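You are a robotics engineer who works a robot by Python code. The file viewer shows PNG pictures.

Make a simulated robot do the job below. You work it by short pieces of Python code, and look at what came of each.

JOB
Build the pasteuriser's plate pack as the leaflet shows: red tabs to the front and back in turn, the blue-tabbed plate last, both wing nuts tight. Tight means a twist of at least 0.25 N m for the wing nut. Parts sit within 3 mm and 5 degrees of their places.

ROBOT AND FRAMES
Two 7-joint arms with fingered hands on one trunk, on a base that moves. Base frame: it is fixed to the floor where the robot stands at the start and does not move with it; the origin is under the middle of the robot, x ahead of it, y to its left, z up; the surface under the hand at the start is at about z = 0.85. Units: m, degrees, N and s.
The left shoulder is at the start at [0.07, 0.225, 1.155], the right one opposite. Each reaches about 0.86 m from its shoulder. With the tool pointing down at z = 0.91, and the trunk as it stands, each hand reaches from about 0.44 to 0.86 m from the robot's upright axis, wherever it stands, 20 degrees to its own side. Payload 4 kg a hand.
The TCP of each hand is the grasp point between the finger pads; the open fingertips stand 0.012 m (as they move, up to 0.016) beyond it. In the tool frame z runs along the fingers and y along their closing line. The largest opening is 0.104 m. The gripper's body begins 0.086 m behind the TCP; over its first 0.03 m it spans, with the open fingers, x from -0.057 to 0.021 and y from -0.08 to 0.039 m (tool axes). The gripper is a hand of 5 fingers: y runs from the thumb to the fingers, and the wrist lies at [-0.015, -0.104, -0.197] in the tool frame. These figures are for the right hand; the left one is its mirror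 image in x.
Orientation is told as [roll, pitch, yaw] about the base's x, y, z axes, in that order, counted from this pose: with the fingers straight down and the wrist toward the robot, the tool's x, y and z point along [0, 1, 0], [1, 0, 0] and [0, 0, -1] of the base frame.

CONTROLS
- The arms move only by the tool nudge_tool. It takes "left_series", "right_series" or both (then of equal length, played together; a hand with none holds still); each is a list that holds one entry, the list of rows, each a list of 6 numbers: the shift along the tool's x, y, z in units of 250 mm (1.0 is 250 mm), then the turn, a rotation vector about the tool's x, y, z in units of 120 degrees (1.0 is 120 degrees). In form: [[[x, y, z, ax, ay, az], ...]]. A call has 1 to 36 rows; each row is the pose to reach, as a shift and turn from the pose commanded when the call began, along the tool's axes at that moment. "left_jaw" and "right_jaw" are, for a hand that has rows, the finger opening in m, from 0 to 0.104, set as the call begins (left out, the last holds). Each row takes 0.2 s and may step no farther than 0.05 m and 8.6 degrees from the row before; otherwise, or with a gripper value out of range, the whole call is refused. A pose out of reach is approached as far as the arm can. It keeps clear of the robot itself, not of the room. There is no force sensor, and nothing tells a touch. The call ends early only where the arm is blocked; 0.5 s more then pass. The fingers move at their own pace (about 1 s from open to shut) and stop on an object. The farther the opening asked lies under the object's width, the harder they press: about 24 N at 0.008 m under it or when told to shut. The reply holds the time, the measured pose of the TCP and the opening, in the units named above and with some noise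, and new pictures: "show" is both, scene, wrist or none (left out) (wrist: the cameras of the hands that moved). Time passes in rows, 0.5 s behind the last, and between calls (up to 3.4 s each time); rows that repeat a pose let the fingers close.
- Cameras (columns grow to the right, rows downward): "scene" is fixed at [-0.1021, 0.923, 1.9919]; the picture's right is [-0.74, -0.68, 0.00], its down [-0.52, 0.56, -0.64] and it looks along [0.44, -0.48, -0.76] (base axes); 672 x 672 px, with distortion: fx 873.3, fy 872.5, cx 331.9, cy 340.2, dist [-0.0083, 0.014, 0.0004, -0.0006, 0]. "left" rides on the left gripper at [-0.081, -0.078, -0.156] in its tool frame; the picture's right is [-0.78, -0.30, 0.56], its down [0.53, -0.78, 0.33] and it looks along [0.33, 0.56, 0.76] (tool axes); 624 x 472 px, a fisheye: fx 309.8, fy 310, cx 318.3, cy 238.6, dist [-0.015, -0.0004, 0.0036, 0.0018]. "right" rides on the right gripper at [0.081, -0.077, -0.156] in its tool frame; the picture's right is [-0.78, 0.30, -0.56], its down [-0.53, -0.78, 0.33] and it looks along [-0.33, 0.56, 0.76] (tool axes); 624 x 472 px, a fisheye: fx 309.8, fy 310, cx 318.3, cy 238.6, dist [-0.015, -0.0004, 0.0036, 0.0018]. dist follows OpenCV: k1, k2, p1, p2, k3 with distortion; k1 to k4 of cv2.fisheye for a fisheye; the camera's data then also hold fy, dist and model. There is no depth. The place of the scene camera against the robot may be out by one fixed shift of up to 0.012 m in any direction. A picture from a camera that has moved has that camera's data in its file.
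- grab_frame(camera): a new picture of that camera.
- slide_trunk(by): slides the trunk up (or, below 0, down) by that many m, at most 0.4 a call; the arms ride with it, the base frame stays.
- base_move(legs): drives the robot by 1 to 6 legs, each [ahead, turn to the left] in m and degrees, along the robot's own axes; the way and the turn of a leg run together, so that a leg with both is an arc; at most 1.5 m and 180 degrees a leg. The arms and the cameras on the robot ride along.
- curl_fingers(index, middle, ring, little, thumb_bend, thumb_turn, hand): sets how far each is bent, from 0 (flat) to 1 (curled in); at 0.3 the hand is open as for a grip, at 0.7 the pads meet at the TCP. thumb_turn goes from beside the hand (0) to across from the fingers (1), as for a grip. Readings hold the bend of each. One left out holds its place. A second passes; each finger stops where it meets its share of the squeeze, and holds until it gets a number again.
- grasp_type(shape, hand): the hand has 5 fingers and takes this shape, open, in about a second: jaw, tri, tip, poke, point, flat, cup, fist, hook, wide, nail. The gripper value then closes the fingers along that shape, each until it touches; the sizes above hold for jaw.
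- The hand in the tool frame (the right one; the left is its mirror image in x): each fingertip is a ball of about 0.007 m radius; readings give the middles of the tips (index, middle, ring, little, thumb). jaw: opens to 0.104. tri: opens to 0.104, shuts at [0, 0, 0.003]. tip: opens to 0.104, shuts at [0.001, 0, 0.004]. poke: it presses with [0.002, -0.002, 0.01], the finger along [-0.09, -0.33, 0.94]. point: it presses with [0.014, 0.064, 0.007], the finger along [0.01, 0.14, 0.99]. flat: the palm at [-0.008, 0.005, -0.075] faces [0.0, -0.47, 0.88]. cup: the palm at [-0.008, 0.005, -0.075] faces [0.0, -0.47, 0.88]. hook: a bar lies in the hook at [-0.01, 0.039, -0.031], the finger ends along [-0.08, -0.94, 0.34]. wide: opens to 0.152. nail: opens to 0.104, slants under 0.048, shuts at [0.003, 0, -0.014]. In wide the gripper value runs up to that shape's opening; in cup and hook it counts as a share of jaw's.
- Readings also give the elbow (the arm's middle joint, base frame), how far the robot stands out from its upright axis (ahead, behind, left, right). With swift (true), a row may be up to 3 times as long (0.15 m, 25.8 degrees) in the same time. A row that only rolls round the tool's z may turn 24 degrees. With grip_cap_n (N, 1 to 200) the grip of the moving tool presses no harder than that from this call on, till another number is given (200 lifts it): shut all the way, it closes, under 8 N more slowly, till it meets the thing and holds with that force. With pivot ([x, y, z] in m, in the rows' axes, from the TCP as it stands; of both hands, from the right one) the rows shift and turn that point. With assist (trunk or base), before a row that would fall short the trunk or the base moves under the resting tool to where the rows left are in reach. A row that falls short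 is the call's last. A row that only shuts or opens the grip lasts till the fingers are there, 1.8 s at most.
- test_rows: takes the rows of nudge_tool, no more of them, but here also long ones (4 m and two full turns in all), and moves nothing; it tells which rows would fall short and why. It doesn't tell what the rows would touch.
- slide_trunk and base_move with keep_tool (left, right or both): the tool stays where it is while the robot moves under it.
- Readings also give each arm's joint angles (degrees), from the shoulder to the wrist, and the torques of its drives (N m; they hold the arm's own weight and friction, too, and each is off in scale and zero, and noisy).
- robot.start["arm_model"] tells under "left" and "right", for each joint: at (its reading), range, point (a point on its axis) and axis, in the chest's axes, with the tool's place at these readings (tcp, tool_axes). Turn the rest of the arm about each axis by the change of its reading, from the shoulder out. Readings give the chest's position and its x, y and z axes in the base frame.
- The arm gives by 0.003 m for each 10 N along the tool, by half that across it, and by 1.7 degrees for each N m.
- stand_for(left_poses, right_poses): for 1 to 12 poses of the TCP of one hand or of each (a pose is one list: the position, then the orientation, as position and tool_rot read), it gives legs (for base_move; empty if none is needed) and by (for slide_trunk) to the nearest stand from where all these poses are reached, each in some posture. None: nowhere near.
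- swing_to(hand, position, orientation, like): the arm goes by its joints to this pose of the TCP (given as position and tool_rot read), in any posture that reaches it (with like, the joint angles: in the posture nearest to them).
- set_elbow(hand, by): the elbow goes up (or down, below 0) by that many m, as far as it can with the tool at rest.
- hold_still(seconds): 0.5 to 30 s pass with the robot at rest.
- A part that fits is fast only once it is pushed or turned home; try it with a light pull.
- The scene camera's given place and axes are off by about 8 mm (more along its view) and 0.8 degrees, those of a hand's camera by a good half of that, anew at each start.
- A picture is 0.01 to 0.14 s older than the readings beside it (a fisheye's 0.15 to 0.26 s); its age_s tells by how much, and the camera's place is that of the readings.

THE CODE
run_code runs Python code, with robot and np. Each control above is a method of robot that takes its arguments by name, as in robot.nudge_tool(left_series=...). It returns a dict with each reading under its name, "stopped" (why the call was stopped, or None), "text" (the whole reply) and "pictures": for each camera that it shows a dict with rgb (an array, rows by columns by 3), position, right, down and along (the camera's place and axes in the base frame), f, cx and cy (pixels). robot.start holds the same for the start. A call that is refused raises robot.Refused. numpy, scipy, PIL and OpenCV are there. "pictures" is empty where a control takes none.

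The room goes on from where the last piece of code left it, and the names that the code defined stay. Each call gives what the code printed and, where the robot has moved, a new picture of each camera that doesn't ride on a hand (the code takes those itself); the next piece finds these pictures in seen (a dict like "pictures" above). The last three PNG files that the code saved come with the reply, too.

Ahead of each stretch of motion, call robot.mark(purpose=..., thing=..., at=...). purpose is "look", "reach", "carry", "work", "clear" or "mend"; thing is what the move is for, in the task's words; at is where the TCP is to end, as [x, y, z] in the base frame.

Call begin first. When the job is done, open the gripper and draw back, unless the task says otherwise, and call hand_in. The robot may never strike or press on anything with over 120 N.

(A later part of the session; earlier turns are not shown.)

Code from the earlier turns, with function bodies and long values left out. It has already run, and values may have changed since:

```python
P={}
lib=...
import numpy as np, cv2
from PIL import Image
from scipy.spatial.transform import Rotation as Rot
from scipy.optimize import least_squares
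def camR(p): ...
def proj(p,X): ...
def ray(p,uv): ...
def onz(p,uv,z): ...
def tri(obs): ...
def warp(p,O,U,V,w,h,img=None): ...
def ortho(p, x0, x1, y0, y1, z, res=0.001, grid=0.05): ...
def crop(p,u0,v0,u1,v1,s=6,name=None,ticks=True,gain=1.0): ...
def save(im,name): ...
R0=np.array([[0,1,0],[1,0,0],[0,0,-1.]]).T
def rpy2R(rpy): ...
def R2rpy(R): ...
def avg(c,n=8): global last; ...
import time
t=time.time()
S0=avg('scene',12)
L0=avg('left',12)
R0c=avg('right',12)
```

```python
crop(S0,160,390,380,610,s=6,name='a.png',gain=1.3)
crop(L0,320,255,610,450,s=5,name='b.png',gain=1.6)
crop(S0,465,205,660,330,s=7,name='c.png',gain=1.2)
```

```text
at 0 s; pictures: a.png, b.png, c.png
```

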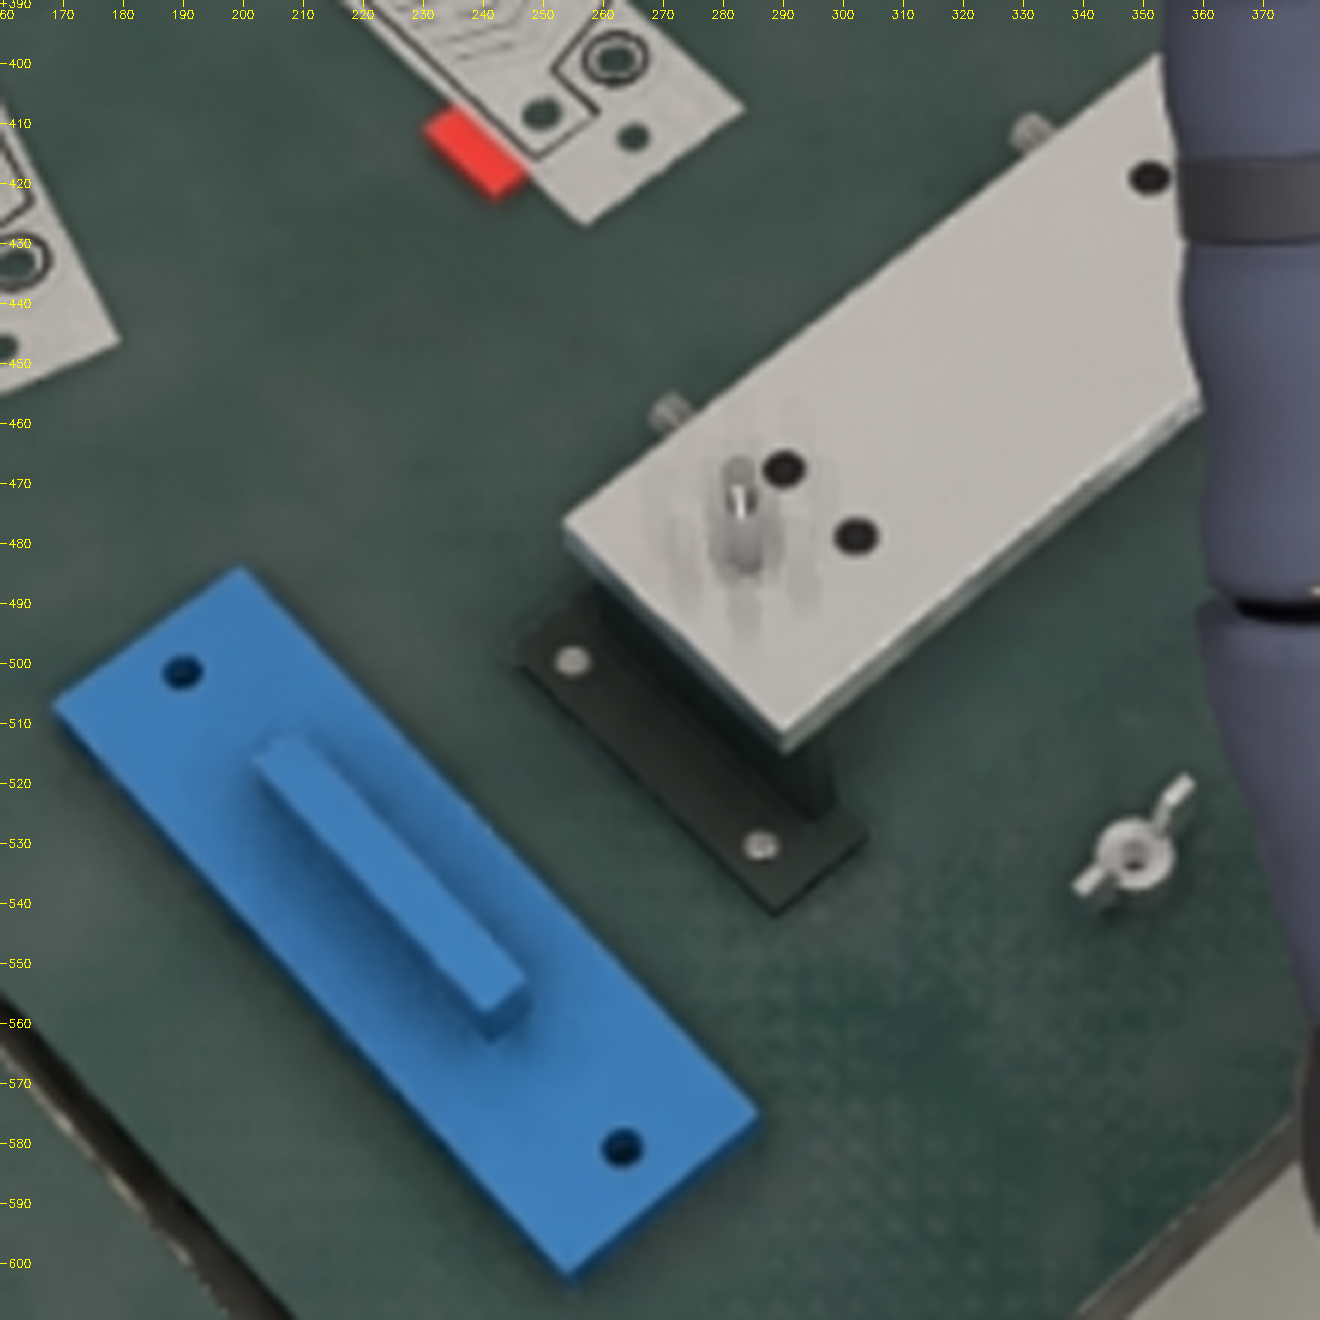

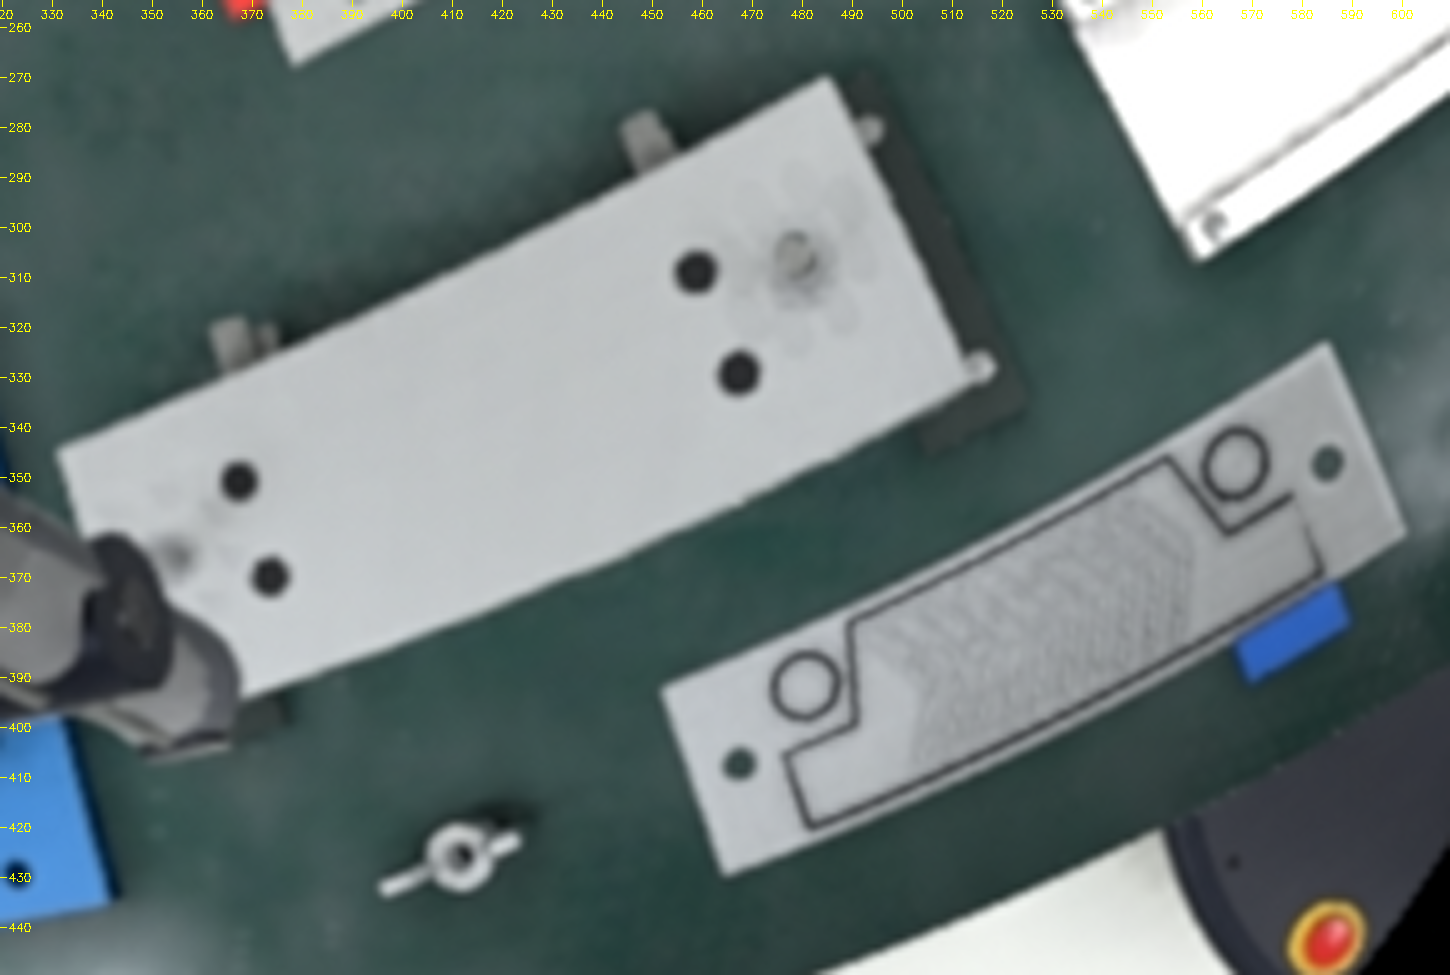

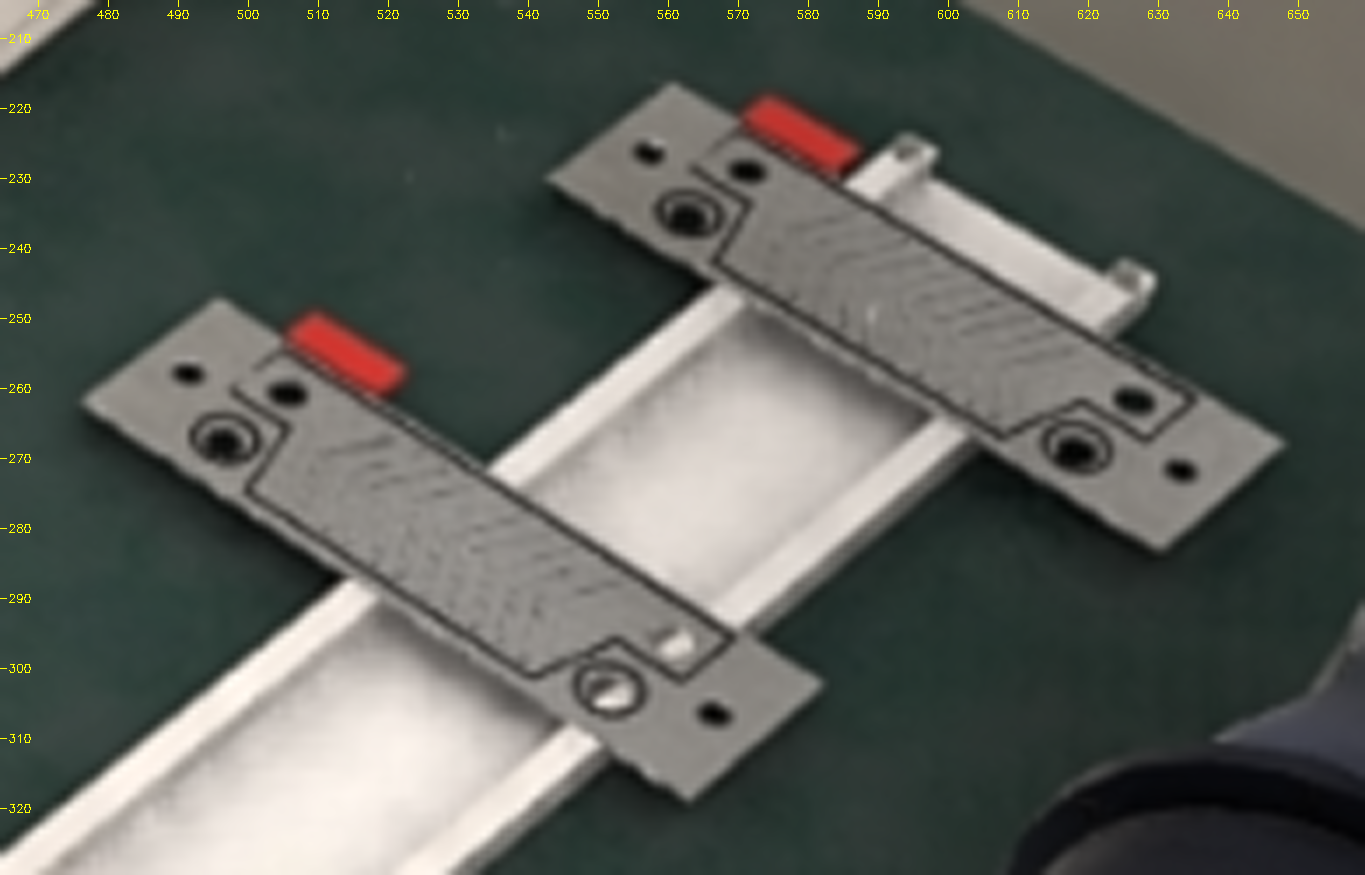

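```python
lib2 = r'''
AM=robot.start['arm_model']
def fk(hand,q,full=False):
    m=AM[hand]; R=np.eye(3); t=np.zeros(3); pts=[]; axs=[]
    for i in range(7):
        a=np.array(m['axis'][i],float); a/=np.linalg.norm(a); p=np.array(m['point'][i],float)
        pts.append(R@p+t); axs.append(R@a)
        Ri=Rot.from_rotvec(a*np.radians(q[i]-m['at'][i])).as_matrix()
        t=t+R@(p-Ri@p); R=R@Ri
    T=np.array(m['tool_axes'],float).T
    U,_,Vt=np.linalg.svd(T); T=U@Vt
    P=R@np.array(m['tcp'])+t; RT=R@T
    return (P,RT,np.array(pts),np.array(axs)) if full else (P,RT)
def Rz(d): return Rot.from_euler('z',d,degrees=True).as_matrix()
def ik(hand,P,RT,q0,chest=(0,0,1.155),head=0,w=0.0005,margin=2):
    Pc=Rz(-head)@(np.asarray(P)-np.asarray(chest)); Rc=Rz(-head)@RT
    rg=np.array(AM[hand]['range']); lo=rg[:,0]+margin; hi=rg[:,1]-margin
    q0=np.clip(np.asarray(q0,float),lo+1e-3,hi-1e-3)
    def f(q):
        p,R=fk(hand,q); return np.r_[(p-Pc)*100,Rot.from_matrix(R@Rc.T).as_rotvec()*30,(q-q0)*w]
    s=least_squares(f,q0,bounds=(lo,hi),max_nfev=60)
    e=f(s.x); return s.x,np.linalg.norm(e[:3])/100,np.degrees(np.linalg.norm(e[3:6])/30)
'''
open('lib2.py','w').write(lib2); exec(lib2)
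for h in ['left','right']:
    P_,R_,pts,axs=fk(h,robot.start[h+'_joint angles'],True); print(h,P_,R2rpy(R_)); print(pts)
ps=[robot.grab_frame(camera='left') for i in range(5)]
for r in ps: p=r['pictures']['left']; print(p['position'],p['right'],p['along'],p['age_s'])
print(ps[0]['text'],ps[0]['taken'])
crop(L0,225,170,385,420,s=5,name='a.png',gain=2)
crop(R0c,245,175,415,415,s=5,name='b.png',gain=1.8)
crop(S0,245,265,375,385,s=8,name='c.png',gain=1.8)
```

```text
left [ 0.40297082  0.39485997 -0.03562697] [ 0.04281028 -0.08474165 -0.01127017]
[[ 6.98000000e-02  1.54800000e-01  1.00000000e-04]
 [ 6.98000000e-02  2.24800000e-01  1.00000000e-04]
 [ 7.67863151e-02  3.22306058e-01 -1.57688375e-02]
 [ 1.08147397e-01  5.50719874e-01 -3.96881075e-02]
 [ 1.75501202e-01  5.17066705e-01  2.79314839e-02]
 [ 2.98203396e-01  4.09763390e-01  1.61438413e-01]
 [ 3.31363908e-01  4.09781973e-01  1.17584108e-01]]
right [ 0.49510894 -0.02796768  0.01484378] [ 0.00717268  0.05955413 -0.1138427 ]
[[ 6.98000000e-02 -1.55200000e-01  1.00000000e-04]
 [ 6.97999850e-02 -2.25200000e-01  1.30985483e-12]
 [ 1.63291747e-01 -2.55332923e-01  1.24822834e-02]
 [ 3.85181059e-01 -3.09209820e-01  5.25381572e-02]
 [ 4.00074827e-01 -2.25222929e-01  1.07032817e-01]
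 [ 3.90872129e-01 -4.27177841e-02  2.12141343e-01]
 [ 4.23930742e-01 -4.28657973e-02  1.68210304e-01]]
[0.3259 0.3142 1.2732] [-0.2957 -0.7765 -0.5565] [ 0.5558  0.3339 -0.7613] 0.239
[0.3259 0.3142 1.2732] [-0.2957 -0.7765 -0.5565] [ 0.5558  0.3339 -0.7613] 0.239
[0.3259 0.3142 1.2732] [-0.2957 -0.7765 -0.5565] [ 0.5558  0.3339 -0.7613] 0.239
[0.3259 0.3142 1.2732] [-0.2957 -0.7765 -0.5565] [ 0.5558  0.3339 -0.7613] 0.239
[0.3259 0.3142 1.2732] [-0.2957 -0.7765 -0.5565] [ 0.5558  0.3339 -0.7613] 0.239
taken
at 0 s; pictures: a.png, b.png, c.png
```

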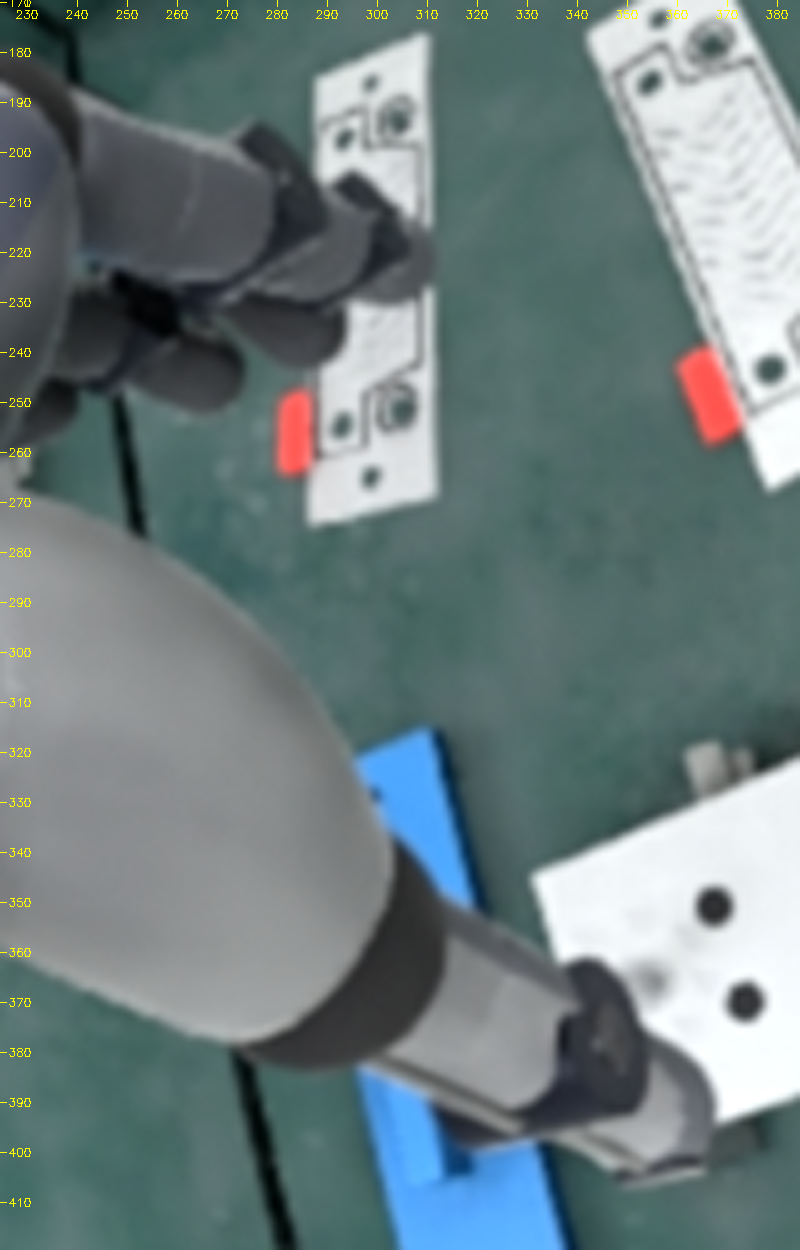

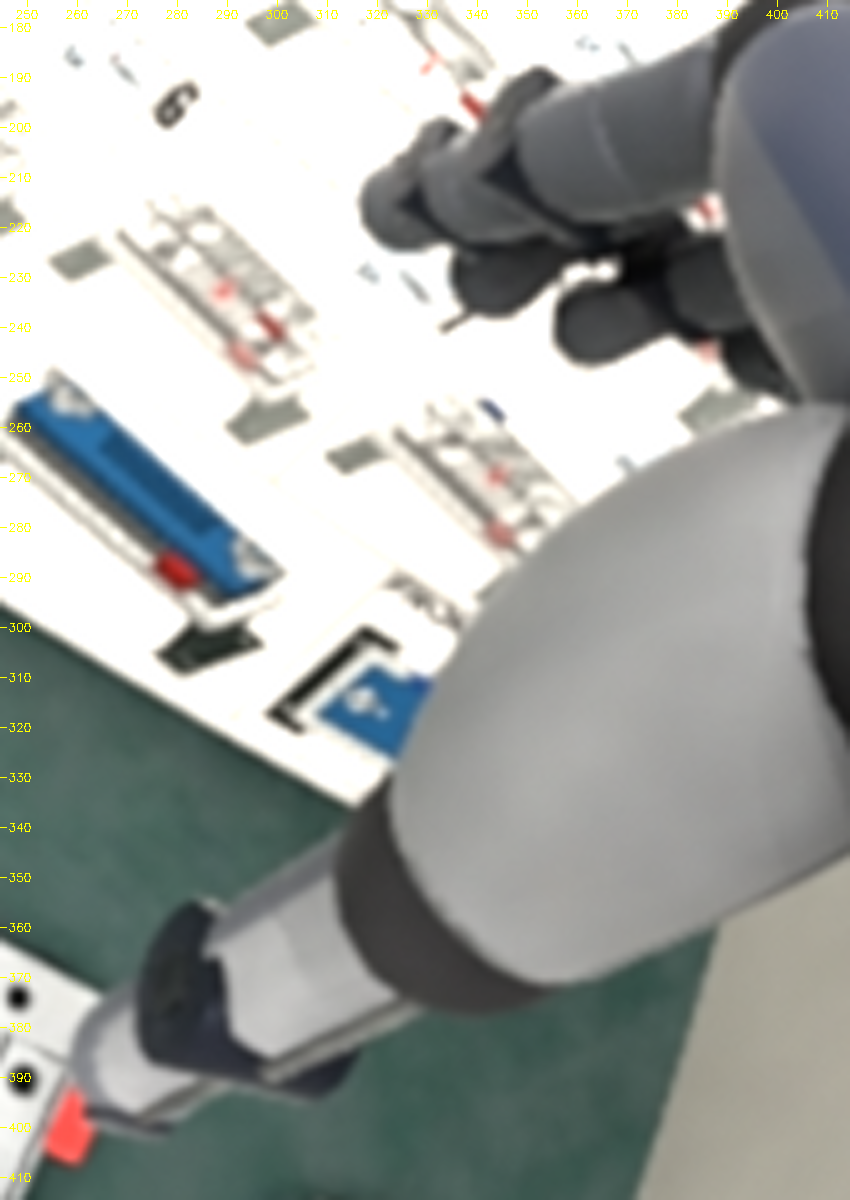

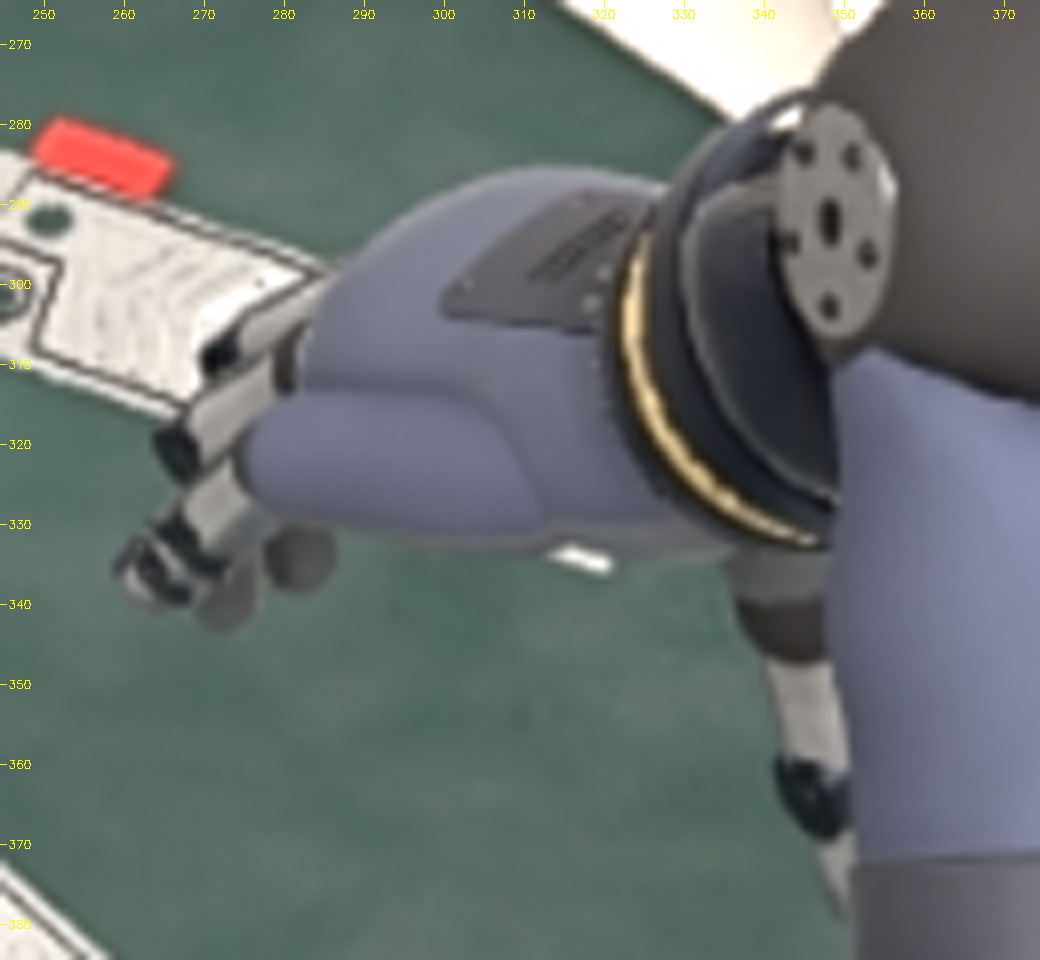

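```python
def ikfull(hand,P,RT,chest=(0,0,1.155),head=0,n=6,seed=0):
    rng=np.random.default_rng(seed); rg=np.array(AM[hand]['range']); best=None
    seeds=[np.array(AM[hand]['at'])]+[rg[:,0]+(rg[:,1]-rg[:,0])*rng.uniform(0.15,0.85,7) for i in range(n)]
    for s in seeds:
        q,ep,er=ik(hand,P,RT,s,chest,head)
        if ep<0.001 and er<0.5: return q
    return None
t=time.time()
def scan(hand,P,yaws,cz=1.155):
    out=''; 
    for y in yaws:
        q=ikfull(hand,P,rpy2R([0,0,y]),chest=(0,0,cz),n=2)
        out+= f'{y:5d}' if q is not None else '    .'
    return out
yaws=list(range(-180,181,30))
for nm,Pt in [('frame',(0.385,0.405,0.95)),('F',(0.272,0.30,0.86)),('A',(0.68,0.53,0.86)),('C',(0.68,0.21,0.86)),('N2',(0.85,0.16,0.86))]:
    for cz in [1.05,1.155,1.35]:
        print(nm,cz,scan('left',Pt,yaws,cz))
    if time.time()-t>100: break
print(time.time()-t)
```

```text
frame 1.05  -180 -150 -120  -90  -60  -30    0   30   60   90  120  150  180
frame 1.155  -180 -150 -120  -90  -60  -30    0   30   60   90  120  150  180
frame 1.35  -180 -150 -120  -90  -60  -30    0   30   60   90  120  150  180
F 1.05  -180 -150 -120  -90    .    .    .    .    .    .    .    .  180
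F 1.155  -180 -150 -120  -90  -60    .    .    .    .    .    .    .  180
F 1.35  -180 -150 -120  -90  -60  -30    0   30   60   90  120    .  180
A 1.05     .    .    .    .    .    .    0   30   60   90    .    .    .
A 1.155     .    .    .    .    .    .    0   30   60   90    .    .    .
A 1.35     .    .    .    .    .    .    .    .    .    .    .    .    .
C 1.05     .    .    .  -90  -60  -30    0   30   60   90    .    .    .
C 1.155     .    .    .  -90  -60  -30    0   30   60   90    .    .    .
C 1.35     .    .    .    .    .  -30    0   30   60    .    .    .    .
N2 1.05     .    .    .    .    .    .    .    .    .    .    .    .    .
N2 1.155     .    .    .    .    .    .    .    .    .    .    .    .    .
N2 1.35     .    .    .    .    .    .    .    .    .    .    .    .    .
37.4431848526001
at 0 s; pictures: none, as the robot has not moved
```

```python
lib3 = r'''
from scipy import ndimage as ndi
def gray(p):
    if 'g' not in p: p['g']=np.asarray(p['rgb'],np.float32).mean(2)
    return p['g']
def samp(img,uv): return ndi.map_coordinates(img,[uv[...,1],uv[...,0]],order=3,mode='nearest')
def findhole(p,X,r=0.0045,search=0.004,ax=None,ch=None,ret=False):
    # dark disc in a plane through X; returns the pixel of its centre and its radius
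    img=gray(p) if ch is None else np.asarray(p['rgb'],np.float32)[...,ch]
    U,V=(np.array([1.,0,0]),np.array([0,1.,0])) if ax is None else ax
    X=np.array(X,float); res=0.00025; n=int((search+r*1.7)/res)
    g=warp(p,X-n*res*U-n*res*V,U*res,V*res,2*n+1,2*n+1,img=np.ascontiguousarray(img))
    k=int(r*1.6/res); yy,xx=np.mgrid[-k:k+1,-k:k+1]*res; rr=np.hypot(xx,yy)
    K=(rr<r*0.85)/np.sum(rr<r*0.85)-((rr>r*1.15)&(rr<r*1.55))/np.sum((rr>r*1.15)&(rr<r*1.55))
    s=cv2.filter2D(g,-1,K.astype(np.float32)); m=int(search/res)
    sub=s[n-m:n+m+1,n-m:n+m+1]; i,j=np.unravel_index(np.argmin(sub),sub.shape)
    con=-sub[i,j]; C=X+(j-m)*res*U+(i-m)*res*V
    sp=ndi.spline_filter(img,3)
    for it in range(3):
        th=np.linspace(0,2*np.pi,32,endpoint=False); rs=np.linspace(0.35*r,1.55*r,49)
        D=np.cos(th)[:,None]*U+np.sin(th)[:,None]*V
        Q=C+D[:,None,:]*rs[None,:,None]; uv=proj(p,Q.reshape(-1,3))
        v=ndi.map_coordinates(sp,[uv[:,1],uv[:,0]],order=3,prefilter=False,mode='nearest').reshape(32,49)
        d=np.maximum(np.diff(v,axis=1),0); d=np.maximum(d-0.5*d.max(1,keepdims=True),0)+1e-9; rm=(rs[1:]+rs[:-1])/2
        re=(d*rm).sum(1)/d.sum(1); A=np.c_[np.cos(th),np.sin(th),np.ones(32)]; w=np.ones(32)
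        for k_ in range(4):
            c=np.linalg.lstsq(A*w[:,None],re*w,rcond=None)[0]; e=re-A@c; w=1/np.sqrt(1+(e/0.0003)**2)
        C=C+c[0]*U+c[1]*V
    return proj(p,C)[0],c[2],con,C,np.median(abs(e))
'''
open('lib3.py','w').write(lib3); exec(lib3)
# rough positions from the top views (z=0.85 plane): scene, left, right
def s_(j,i): return (0.9-i*0.0008,0.75-j*0.0008)
def l_(j,i): return (0.9-i*0.0007,0.75-j*0.0007)
def r_(j,i): return (0.9-i*0.0007,0.55-j*0.0007)
man={'S':{'A_far':s_(315,181),'A_near':s_(246,379),'A_pf':s_(290,202),'A_pn':s_(240,346),'B_far':s_(458,261),'B_near':s_(442,470),'B_pf':s_(440,288),'B_pn':s_(428,440),
  'C_far':s_(630,189),'C_pf':s_(653,211),'D_far':s_(1106,545),'D_near':s_(1094,758),'D_pf':s_(1121,575),'E_far':s_(1302,598),'E_near':s_(1290,812),'E_pf':s_(1317,628),'E_pn':s_(1308,783),'F_r':s_(660,798),
  'P_far':s_(206,511),'P_near':s_(188,722),'fr_lb':s_(384,597),'fr_lf':s_(382,631),'fr_rb':s_(546,607)},
 'L':{'A_far':l_(358,181),'A_near':l_(279,413),'A_pf':l_(330,204),'A_pn':l_(272,375),'B_far':l_(526,274),'B_near':l_(509,520),'B_pf':l_(505,306),'B_pn':l_(492,486),'C_far':l_(725,190),'C_pf':l_(753,216),'C_near':l_(797,426),'C_pn':l_(805,388),
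  'F_r':l_(761,901),'F_l':l_(517,886),'P_near':l_(202,822),'fr_lb':l_(372,692),'fr_lf':l_(369,736),'fr_rb':l_(580,705),'fr_rf':l_(577,749)},
 'R':{'A_far':r_(57,184),'B_far':r_(223,279),'B_near':r_(204,524),'B_pf':r_(202,311),'B_pn':r_(188,489),'C_far':r_(423,196),'C_pf':r_(451,221),'C_near':r_(495,429),'C_pn':r_(503,393),'D_far':r_(963,618),'D_near':r_(948,869),'D_pf':r_(980,653),'E_far':r_(1188,681),'E_pf':r_(1205,715)}}
PIC={'S':S0,'L':L0,'R':R0c}; OBS=[]
for c,d in man.items():
    for n,xy in d.items():
        uv,rad,con,C,e=findhole(PIC[c],[*xy,0.85],r=0.0058 if n[:2]=='fr' else (0.005 if '_p' in n else 0.0045),search=0.003)
        OBS.append((c,n,uv)); print(c,n,uv.round(2),round(rad*1000,2),round(float(con)),C[:2].round(4),round(e*1000,2))
```

```text
S A_far [123.25 372.71] 4.42 65 [0.7553 0.4984] 0.12
S A_near [159.68 447.69] 4.39 79 [0.5974 0.5537] 0.07
S A_pf [120.5 385.2] 5.23 69 [0.7381 0.5179] 0.1
S A_pn [146.72 440.13] 5.24 75 [0.623  0.5583] 0.06
S B_far [200.84 353.49] 4.35 67 [0.6911 0.3839] 0.08
S B_near [265.12 412.49] 4.31 76 [0.5243 0.3965] 0.08
S B_pf [202.85 365.13] 5.2 75 [0.6699 0.3985] 0.08
S B_pn [249.83 408.63] 5.26 77 [0.5478 0.4077] 0.1
S C_far [236.25 293.  ] 4.24 62 [0.7489 0.2468] 0.1
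S C_pf [250.7  292.22] 5.18 64 [0.7311 0.228 ] 0.11
S D_far [491.46 257.96] 3.68 79 [ 0.4639 -0.1351] 0.1
S D_near [566.57 306.62] 3.82 79 [ 0.2938 -0.1249] 0.12
S D_pf [505.69 260.83] 4.79 83 [ 0.44   -0.1468] 0.16
S E_far [557.25 226.5 ] 3.87 68 [ 0.4211 -0.2911] 0.13
S E_near [633.21 271.8 ] 3.82 76 [ 0.2508 -0.2814] 0.08
S E_pf [571.34 229.04] 4.63 74 [ 0.3972 -0.3033] 0.11
S E_pn [626.57 261.83] 5.17 79 [ 0.2731 -0.2961] 0.14
S F_r [462.32 437.92] 4.52 66 [0.2623 0.2227] 0.09
S P_far [189.97 501.63] 4.62 59 [0.4915 0.5852] 0.09
S P_near [263.27 580.8 ] 4.62 65 [0.3228 0.5996] 0.08
S fr_lb [290.19 467.77] 5.37 96 [0.4229 0.4433] 0.07
S fr_lf [302.24 478.95] 5.4 101 [0.3958 0.4451] 0.07
S fr_rb [351.11 419.22] 5.34 91 [0.4142 0.3135] 0.07
L A_far [298.65 186.18] 3.72 30 [0.7738 0.4992] 0.18
L A_near [298.71 264.98] 3.72 41 [0.611  0.5548] 0.04
L A_pf [293.4  197.43] 4.41 40 [0.7568 0.5192] 0.1
L A_pn [292.98 254.66] 4.66 40 [0.6375 0.5598] 0.23
L B_far [356.39 173.4 ] 3.71 44 [0.7078 0.382 ] 0.04
L B_near [390.99 251.83] 3.85 59 [0.5359 0.394 ] 0.05
L B_pf [354.52 186.15] 4.49 49 [0.6853 0.3966] 0.15
L B_pn [378.6 243.4] 4.89 61 [0.5603 0.4055] 0.15
L C_far [401.97 113.29] 3.58 37 [0.767  0.2431] 0.14
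L C_pf [414.78 112.73] 4.39 45 [0.7484 0.2236] 0.19
L C_near [474.23 151.35] 3.78 53 [0.6022 0.1923] 0.04
L C_pn [467.58 139.55] 4.87 57 [0.6286 0.1866] 0.08
L F_r [585.07 347.23] 4.46 51 [0.2694 0.2176] 0.02
L F_l [467.45 407.39] 4.31 67 [0.2798 0.3886] 0.09
L P_near [322.97 429.37] 4.25 53 [0.3248 0.6085] 0.05
L fr_lb [367.38 350.85] 5.81 79 [0.4157 0.4902] 0.08
L fr_lf [373.59 369.94] 5.74 84 [0.3851 0.4919] 0.08
L fr_rb [458.75 309.  ] 5.76 83 [0.4066 0.3444] 0.06
L fr_rf [467.34 329.22] 5.72 86 [0.3762 0.3463] 0.06
R A_far [67.78 62.37] 3.9 33 [0.771  0.5108] 0.13
R B_far [ 78.72 104.64] 4.02 46 [0.7049 0.394 ] 0.05
R B_near [  9.35 164.19] 3.96 58 [0.5335 0.4076] 0.04
R B_pf [ 65.8  108.08] 4.58 53 [0.6827 0.4089] 0.13
R B_pn [ 15.13 150.86] 4.79 58 [0.5578 0.4189] 0.1
R C_far [148.52 121.71] 3.71 49 [0.7632 0.2543] 0.05
R C_pf [150.18 132.75] 4.64 56 [0.7448 0.2347] 0.06
R C_near [113.04 198.55] 3.88 65 [0.5993 0.2041] 0.04
R C_pn [125.03 188.79] 4.99 65 [0.6255 0.1981] 0.12
R D_far [248.14 374.07] 3.57 83 [ 0.4674 -0.1237] 0.04
R D_near [203.91 468.95] 3.8 75 [ 0.292 -0.113] 0.12
R D_pf [249.1  390.55] 4.61 90 [ 0.4428 -0.1354] 0.09
R E_far [317.46 426.39] 3.45 60 [ 0.4238 -0.2813] 0.04
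R E_pf [318.77 440.12] 4.1 75 [ 0.3993 -0.2936] 0.11
at 0 s; pictures: none, as the robot has not moved
```

```python
lib4 = r'''
def corr(p,e):
    # e: shift (camera axes, m) and turn (camera axes, rad)
    q=dict(p); R=camR(p); q['position']=np.asarray(p['position'])+R.T@e[:3]
    R2=(R.T@Rot.from_rotvec(e[3:6]).as_matrix()).T; q['right'],q['down'],q['along']=R2
    return q
'''
open('lib4.py','w').write(lib4); exec(lib4)
names=sorted({n for c,n,uv in OBS}); names=[n for n in names if sum(o[1]==n for o in OBS)>=2 or n in('F_l',)]
X0={}
for n in names:
    ob=[(PIC[c],uv) for c,m,uv in OBS if m==n]
    X0[n]=tri(ob)[0] if len(ob)>1 else onz(ob[0][0],ob[0][1],0.85)[0]
def res(x):
    E={'S':x[:6],'L':x[6:12],'R':x[12:18]}; zt=x[18]; X=dict(zip(names,x[19:].reshape(-1,3)))
    C={c:corr(PIC[c],E[c]) for c in E}; r=[]
    for c,n,uv in OBS:
        if n in X: r+=list((proj(C[c],X[n])[0]-uv)/0.15)
    r+=list(E['S'][:3]/0.008)+list(E['S'][3:]/0.008)
    for c in 'LR': r+=list(E[c][:3]/0.003)+list(E[c][3:]/0.005)
    for n in names:
        if n[0] in 'ABCF': r.append((X[n][2]-zt)/0.0003)
    return np.array(r)
x0=np.r_[np.zeros(18),0.85,np.concatenate([X0[n] for n in names])]
s=least_squares(res,x0,loss='soft_l1'); x=s.x
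print(np.sqrt(np.mean(s.fun**2)),x[:18].reshape(3,6).round(4),x[18])
X=dict(zip(names,x[19:].reshape(-1,3)))
for n in names: print(n,X[n].round(4))
for a in 'ABCD': print(a,np.linalg.norm(X[a+'_far']-X[a+'_near']))
print(np.linalg.norm(X['F_l']-X['F_r']))
EC={'scene':x[:6].copy(),'left':x[6:12].copy(),'right':x[12:18].copy()}
ims=[]
for h,p,box in [('left',L0,(225,170,385,420)),('right',R0c,(245,170,405,420))]:
    pc=corr(p,EC[h]); Pt=np.array(robot.start[h+'_position']); Rt=rpy2R(robot.start[h+'_tool_rot'])
    im=crop(p,*box,s=5,gain=1.8)
    for f in robot.start[h+'_fingertips']:
        Xf=Pt+Rt@np.array(f); d=np.linalg.norm(Xf-pc['position'])
        for pp,col in [(p,(255,0,0)),(pc,(0,255,0))]:
            uv=proj(pp,Xf)[0]; cv2.circle(im,(int((uv[0]-box[0]+.5)*5),int((uv[1]-box[1]+.5)*5)),int(0.007/d*310*5),col,1)
    ims.append(im)
save(np.hstack(ims),'a.png')
```

```text
0.4033553001103475 [[ 0.0157 -0.008   0.0015  0.0017 -0.0143  0.0045]
 [-0.0048  0.0008  0.0018  0.0015  0.0069  0.0006]
 [ 0.0009  0.0019  0.0004  0.0023  0.0091 -0.002 ]] 0.858283092684343
A_far [0.7655 0.496  0.8582]
A_near [0.6062 0.551  0.8583]
A_pf [0.7483 0.5155 0.8583]
A_pn [0.632  0.5556 0.8583]
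B_far [0.7009 0.3817 0.8583]
B_near [0.5328 0.3942 0.8583]
B_pf [0.6792 0.3962 0.8583]
B_pn [0.5565 0.4053 0.8583]
C_far [0.7589 0.2453 0.8584]
C_near [0.5977 0.1959 0.8583]
C_pf [0.7411 0.2263 0.8582]
C_pn [0.6236 0.1902 0.8583]
D_far [ 0.467  -0.1219  0.87  ]
D_near [ 0.2989 -0.1112  0.87  ]
D_pf [ 0.4434 -0.1332  0.87  ]
E_far [ 0.4252 -0.2742  0.8697]
E_pf [ 0.4016 -0.286   0.8696]
F_l [0.2816 0.3899 0.8583]
F_r [0.2706 0.2218 0.8583]
P_near [0.3266 0.5985 0.8674]
fr_lb [0.4029 0.4648 0.9172]
fr_lf [0.3772 0.4664 0.917 ]
fr_rb [0.395  0.3422 0.9168]
A 0.16852159326724164
B 0.1685406821767144
C 0.16866986143850074
D 0.1684647465046831
0.16846133112332598
at 0 s; pictures: a.png
```

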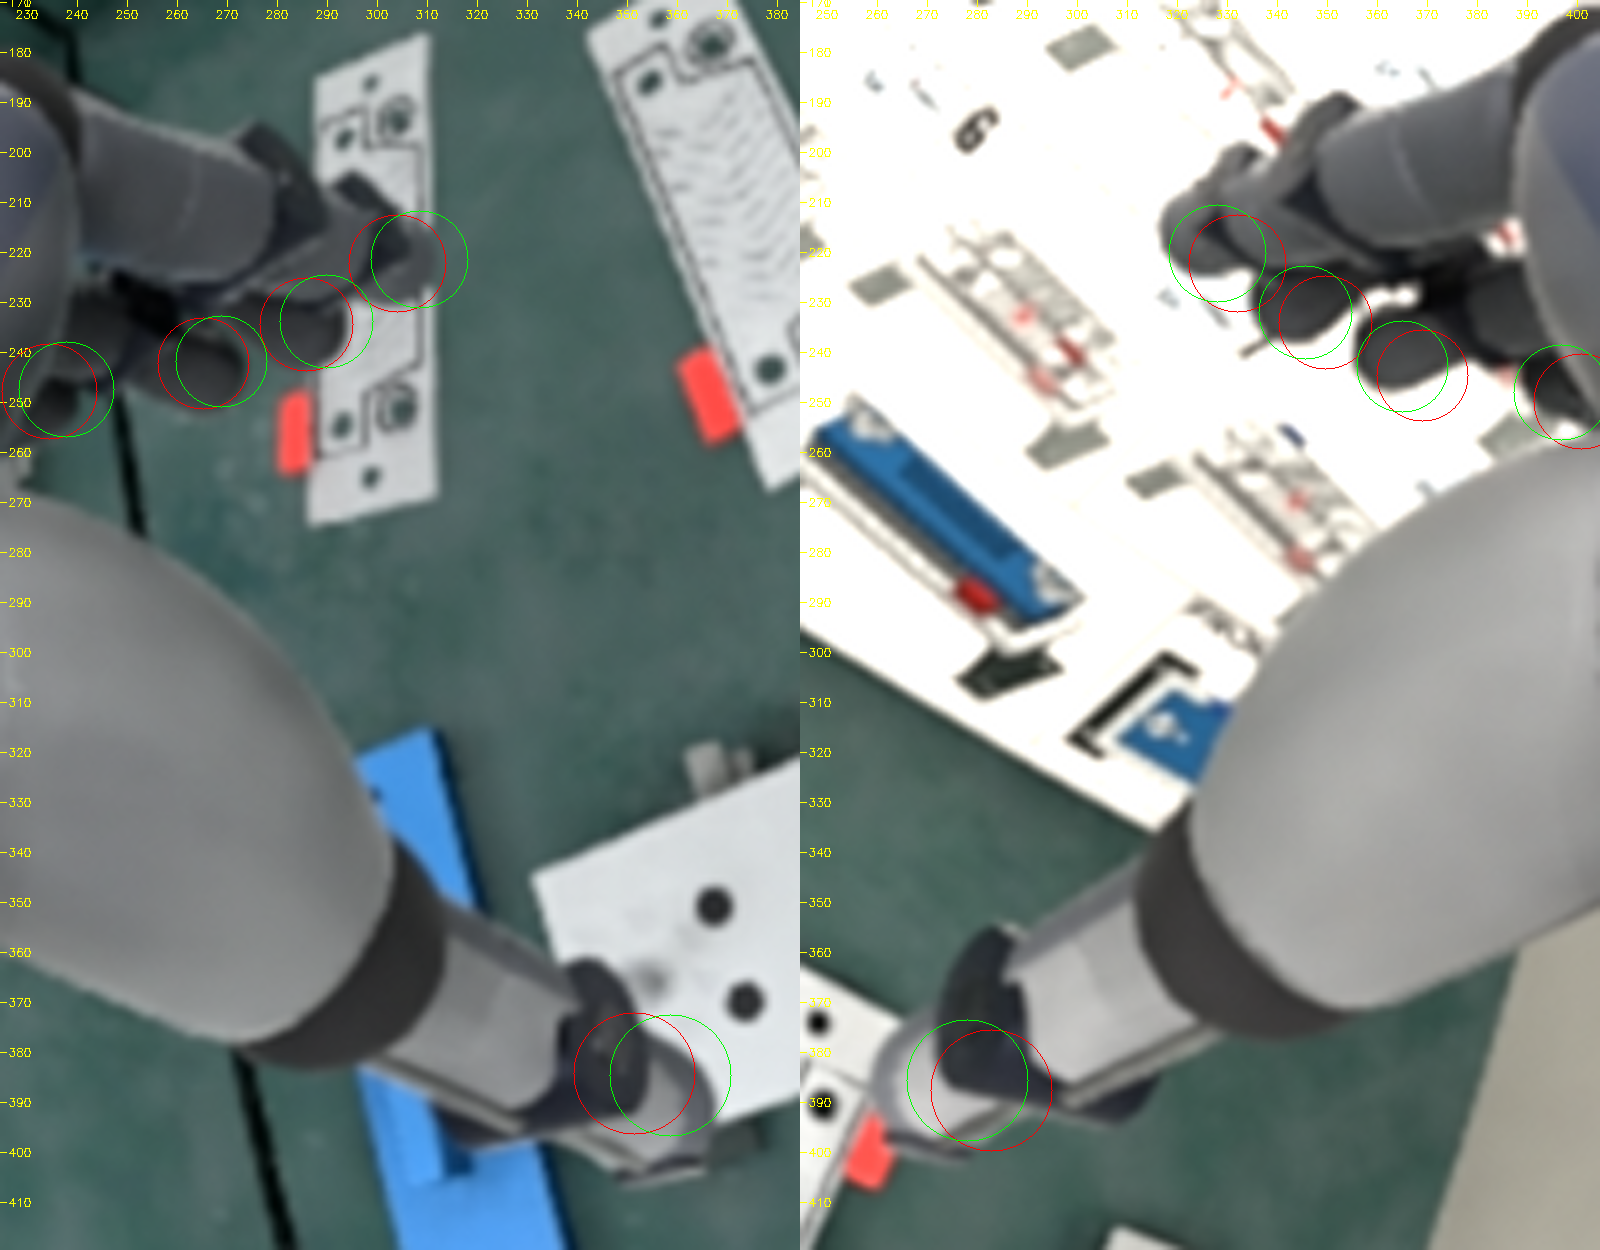

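```python
lib5 = r'''
from scipy.interpolate import CubicSpline, PchipInterpolator
def meas(r,h): return np.array(r[h+'_position'],float),rpy2R(r[h+'_tool_rot'])
def Y(yaw,roll=0,pitch=0): return rpy2R([roll,pitch,yaw])
def rv(Ra,Rb): return Rot.from_matrix(Ra.T@Rb).as_rotvec()
def mkpath(h,wps,v=0.04,w=7.5,start=None,smooth=True,nmin=1,ease=True):
    # wps: list of (P,R); a flowing path through them, sampled into rows
    P0,Rs=start if start is not None else CMD[h]
    Ps=[P0]+[np.array(a[0],float) for a in wps]; Rr=[Rs]+[a[1] for a in wps]
    seg=[max(np.linalg.norm(Ps[i+1]-Ps[i])/v,np.degrees(np.linalg.norm(rv(Rr[i],Rr[i+1])))/w,1e-3) for i in range(len(wps))]
    s=np.r_[0,np.cumsum(seg)]
    ss=np.linspace(0,s[-1],600)
    Pd=PchipInterpolator(s,np.array(Ps))(ss) if smooth and len(wps)>1 else np.array([np.interp(ss,s,np.array(Ps)[:,k]) for k in range(3)]).T
    def Rat(u):
        i=min(np.searchsorted(s,u,'right')-1,len(seg)-1); f=(u-s[i])/seg[i]
        return Rr[i]@Rot.from_rotvec(rv(Rr[i],Rr[i+1])*f).as_matrix()
    Rd=[Rat(u) for u in ss]
    c=np.r_[0,np.cumsum([max(np.linalg.norm(Pd[i+1]-Pd[i])/v,np.degrees(np.linalg.norm(rv(Rd[i],Rd[i+1])))/w,1e-9) for i in range(599)])]
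    n=max(int(np.ceil(c[-1]-1e-6)),nmin)
    if ease and n>=4:
        wt=np.r_[0.55,np.ones(n-1),0.6,0.3][0:n+2]; wt=np.r_[0.55,np.ones(n-2),0.7,0.35]
        while wt.sum()<c[-1]: wt=np.r_[wt[:1],1,wt[1:]]
    else: wt=np.ones(n)
    us=np.interp(np.cumsum(wt)/wt.sum()*c[-1],c,ss)
    return [(np.array([np.interp(u,ss,Pd[:,k]) for k in range(3)]),Rat(u)) for u in us]
def torows(h,poses,start=None):
    P0,Rs=start if start is not None else CMD[h]
    return [[float(a) for a in np.r_[Rs.T@(P-P0)/0.25,np.degrees(rv(Rs,R))/120]] for P,R in poses]
def brief(r,h):
    P,R=meas(r,h); Pc,Rc=CMD[h]
    print(h,'t',r['time'],'pos',P.round(4),'rot',r[h+'_tool_rot'],'err mm',((P-Pc)*1000).round(1),'deg',np.degrees(Rc@rv(Rc,R)).round(2),'gap',r[h+'_finger_gap'],'stopped',r['stopped'])
    print('   q',r[h+'_joint angles'],'tq',r[h+'_joint torques'],'elbow',r[h+'_elbow'])
    print('   bend',r[h+'_bend'],'tips',r[h+'_fingertips'])
def play(h,poses,jaw=None,quiet=False,**kw):
    global LAST
    for i in range(0,len(poses),36):
        ch=poses[i:i+36]; a={h+'_series':[torows(h,ch)]}
        if jaw is not None and i==0: a[h+'_jaw']=float(jaw)
        r=robot.nudge_tool(**a,**kw); LAST=r; LOG.append(r)
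        CMD[h]=(ch[-1][0].copy(),ch[-1][1].copy())
        if r['stopped']: print('STOPPED',r['text'][:600]); break
    if not quiet: brief(r,h)
    return r
def move(h,wps,jaw=None,v=0.04,w=7.5,hold=0,nmin=1,smooth=True,ease=True,**kw):
    ps=mkpath(h,wps,v,w,nmin=nmin,smooth=smooth,ease=ease); return play(h,ps+[ps[-1]]*hold,jaw,**kw)
def test(h,wps):
    ps=mkpath(h,wps,0.05,8.5,ease=False); k=max(1,int(np.ceil(len(ps)/36))); ps=ps[::-1][::k][::-1]
    r=robot.test_rows(**{h+'_series':[torows(h,ps)]}); return r['text']
'''
open('lib5.py','w').write(lib5); exec(lib5)
LOG=[]; LAST=robot.start
CMD={'left':(np.array([0.4034,0.3955,1.1187]),Y(0)),'right':(np.array([0.4950,-0.0271,1.1694]),Y(0))}
print(test('left',[((0.617,0.388,0.95),Y(-94)),((0.617,0.388,0.86),Y(-94))]))
print(test('left',[((0.617,0.388,0.95),Y(-94)),((0.617,0.388,0.86),Y(-94)),((0.60,0.388,0.98),Y(-90)),((0.385,0.405,0.98),Y(-3)),((0.385,0.405,0.92),Y(-3))]))
print(test('left',[((0.385,0.405,0.98),Y(-90)),((0.385,0.405,0.98),Y(-183)),((0.385,0.405,0.92),Y(-183))]))
print(test('left',[((0.385,0.405,0.98),Y(-90)),((0.276,0.305,0.98),Y(-183)),((0.276,0.305,0.86),Y(-183))]))
print(test('left',[((0.686,0.523,0.95),Y(71)),((0.686,0.523,0.86),Y(71))]))
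print(test('left',[((0.678,0.22,0.95),Y(-73)),((0.678,0.22,0.86),Y(-73))]))
print(test('left',[((0.678,0.22,0.95),Y(107)),((0.678,0.22,0.86),Y(107))]))
print(test('left',[((0.41,0.59,0.98),Y(-93)),((0.41,0.59,0.88),Y(-93))]))
print(test('left',[((0.41,0.59,0.98),Y(87)),((0.41,0.59,0.88),Y(87))]))
```

```text
every row is in reach
left fingertips at the last pose, as now bent (base frame): [[0.607, 0.33, 0.857], [0.624, 0.328, 0.856], [0.64, 0.326, 0.86], [0.656, 0.328, 0.879], [0.621, 0.446, 0.858]]
every row is in reach
left fingertips at the last pose, as now bent (base frame): [[0.442, 0.396, 0.917], [0.444, 0.413, 0.916], [0.446, 0.429, 0.92], [0.444, 0.445, 0.939], [0.326, 0.408, 0.918]]
left hand would fall short: row 22, 23 (row 22: joint 2, 7 at its end (1 is at the shoulder); short by 0.002 m and 26.0 degrees; another posture of the arm reaches the last pose; with assist the robot looks for a place from which the rows are in reach)
left fingertips at the last pose, as now bent (base frame): [[0.327, 0.414, 0.917], [0.325, 0.397, 0.916], [0.323, 0.38, 0.92], [0.326, 0.365, 0.939], [0.444, 0.402, 0.918]]
left hand would fall short: row 22 (row 22: joint 4 at its end (1 is at the shoulder); short by 0.014 m and 231.0 degrees; another posture of the arm reaches the last pose; with assist the robot looks for a place from which the rows are in reach)
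left fingertips at the last pose, as now bent (base frame): [[0.218, 0.314, 0.857], [0.216, 0.297, 0.856], [0.214, 0.28, 0.86], [0.217, 0.265, 0.879], [0.335, 0.302, 0.858]]
every row is in reach
left fingertips at the last pose, as now bent (base frame): [[0.71, 0.576, 0.857], [0.694, 0.582, 0.856], [0.679, 0.588, 0.86], [0.664, 0.591, 0.879], [0.666, 0.467, 0.858]]
every row is in reach
left fingertips at the last pose, as now bent (base frame): [[0.689, 0.162, 0.857], [0.705, 0.166, 0.856], [0.722, 0.17, 0.86], [0.735, 0.178, 0.879], [0.66, 0.276, 0.858]]
every row is in reach
left fingertips at the last pose, as now bent (base frame): [[0.666, 0.277, 0.857], [0.65, 0.273, 0.856], [0.633, 0.269, 0.86], [0.62, 0.262, 0.879], [0.695, 0.163, 0.858]]
every row is in reach
left fingertips at the last pose, as now bent (base frame): [[0.401, 0.532, 0.877], [0.418, 0.53, 0.876], [0.434, 0.528, 0.88], [0.45, 0.53, 0.899], [0.413, 0.649, 0.878]]
every row is in reach
left fingertips at the last pose, as now bent (base frame): [[0.419, 0.647, 0.877], [0.402, 0.649, 0.876], [0.385, 0.651, 0.88], [0.37, 0.649, 0.899], [0.407, 0.531, 0.878]]
at 0 s; pictures: scene
```

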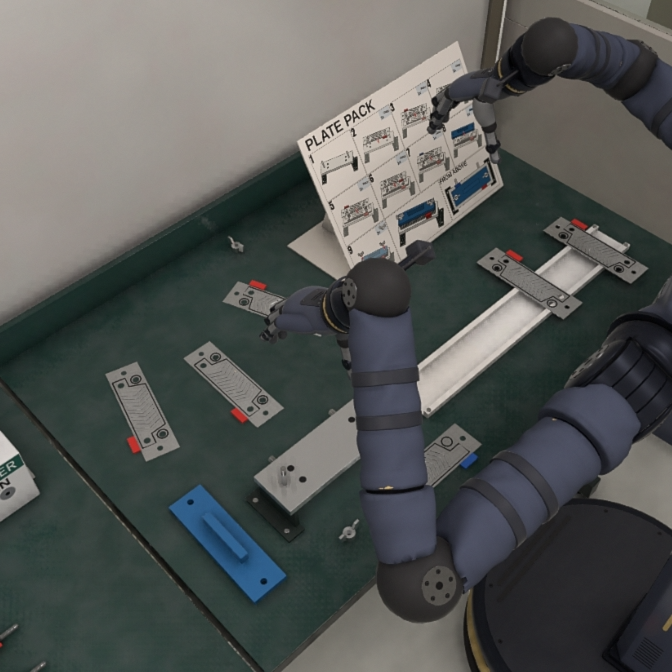

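```python
def snap(h,n=3,name=None):
    p=avg(h,n); p['cmd']=(CMD[h][0].copy(),CMD[h][1].copy()) if h in CMD else None; p['read']=LAST; p['cam']=h
    if name: PIC[name]=p
    return p
S0['cam']='scene'; L0['cam']='left'; R0c['cam']='right'
robot.mark(purpose='reach',thing='first red-tabbed plate',at=[0.617,0.388,0.865])
r=robot.grasp_type(shape='nail',hand='left'); LOG.append(r); brief(r,'left')
r=move('left',[((0.617,0.388,0.925),Y(-94.2))],jaw=0.062)
L1=snap('left',4,'L1'); S1=snap('scene',4,'S1')
crop(L1,0,0,624,472,s=2,name='a.png',gain=1.5)
crop(L1,230,180,420,400,s=6,name='b.png',gain=1.8)
crop(S1,130,250,400,540,s=4,name='c.png',gain=1.3)
```

```text
left t 0.9 pos [0.4037 0.3959 1.1183] rot [0.0, 0.0, -0.1] err mm [ 0.3  0.4 -0.4] deg [ 0.   0.  -0.1] gap 0.1032 stopped None
   q [23.7, 79.9, 17.7, 124.2, 84.1, -98.9, 31.0] tq [3.35, 15.53, 7.62, -0.36, -0.14, 0.61, -0.13] elbow [0.1087, 0.5481, 1.1142]
   bend [0.31, 0.9, 0.92, 0.92, 0.3, 0.97] tips [[0.0004, 0.0578, 0.0026], [0.0092, -0.0039, -0.042], [0.0243, -0.0081, -0.0513], [0.0355, -0.0078, -0.055], [0.0002, -0.0583, 0.0031]]
left t 4.3 pos [0.6164 0.3874 0.9247] rot [-0.1, 0.0, -94.1] err mm [-0.6 -0.6 -0.3] deg [0.01 0.1  0.1 ] gap 0.0619 stopped None
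   q [73.7, 33.8, -34.7, 29.8, 79.9, -107.9, -100.0] tq [11.68, 3.67, 5.17, 7.14, 0.64, -0.13, -0.05] elbow [0.343, 0.3985, 1.0906]
   bend [0.49, 0.93, 0.95, 0.96, 0.38, 1.0] tips [[0.0003, 0.038, -0.0036], [0.0087, -0.004, -0.0472], [0.025, -0.0071, -0.0555], [0.0363, -0.0085, -0.062], [-0.0002, -0.0377, -0.0038]]
at 4 s; pictures: scene, a.png, b.png, c.png
```

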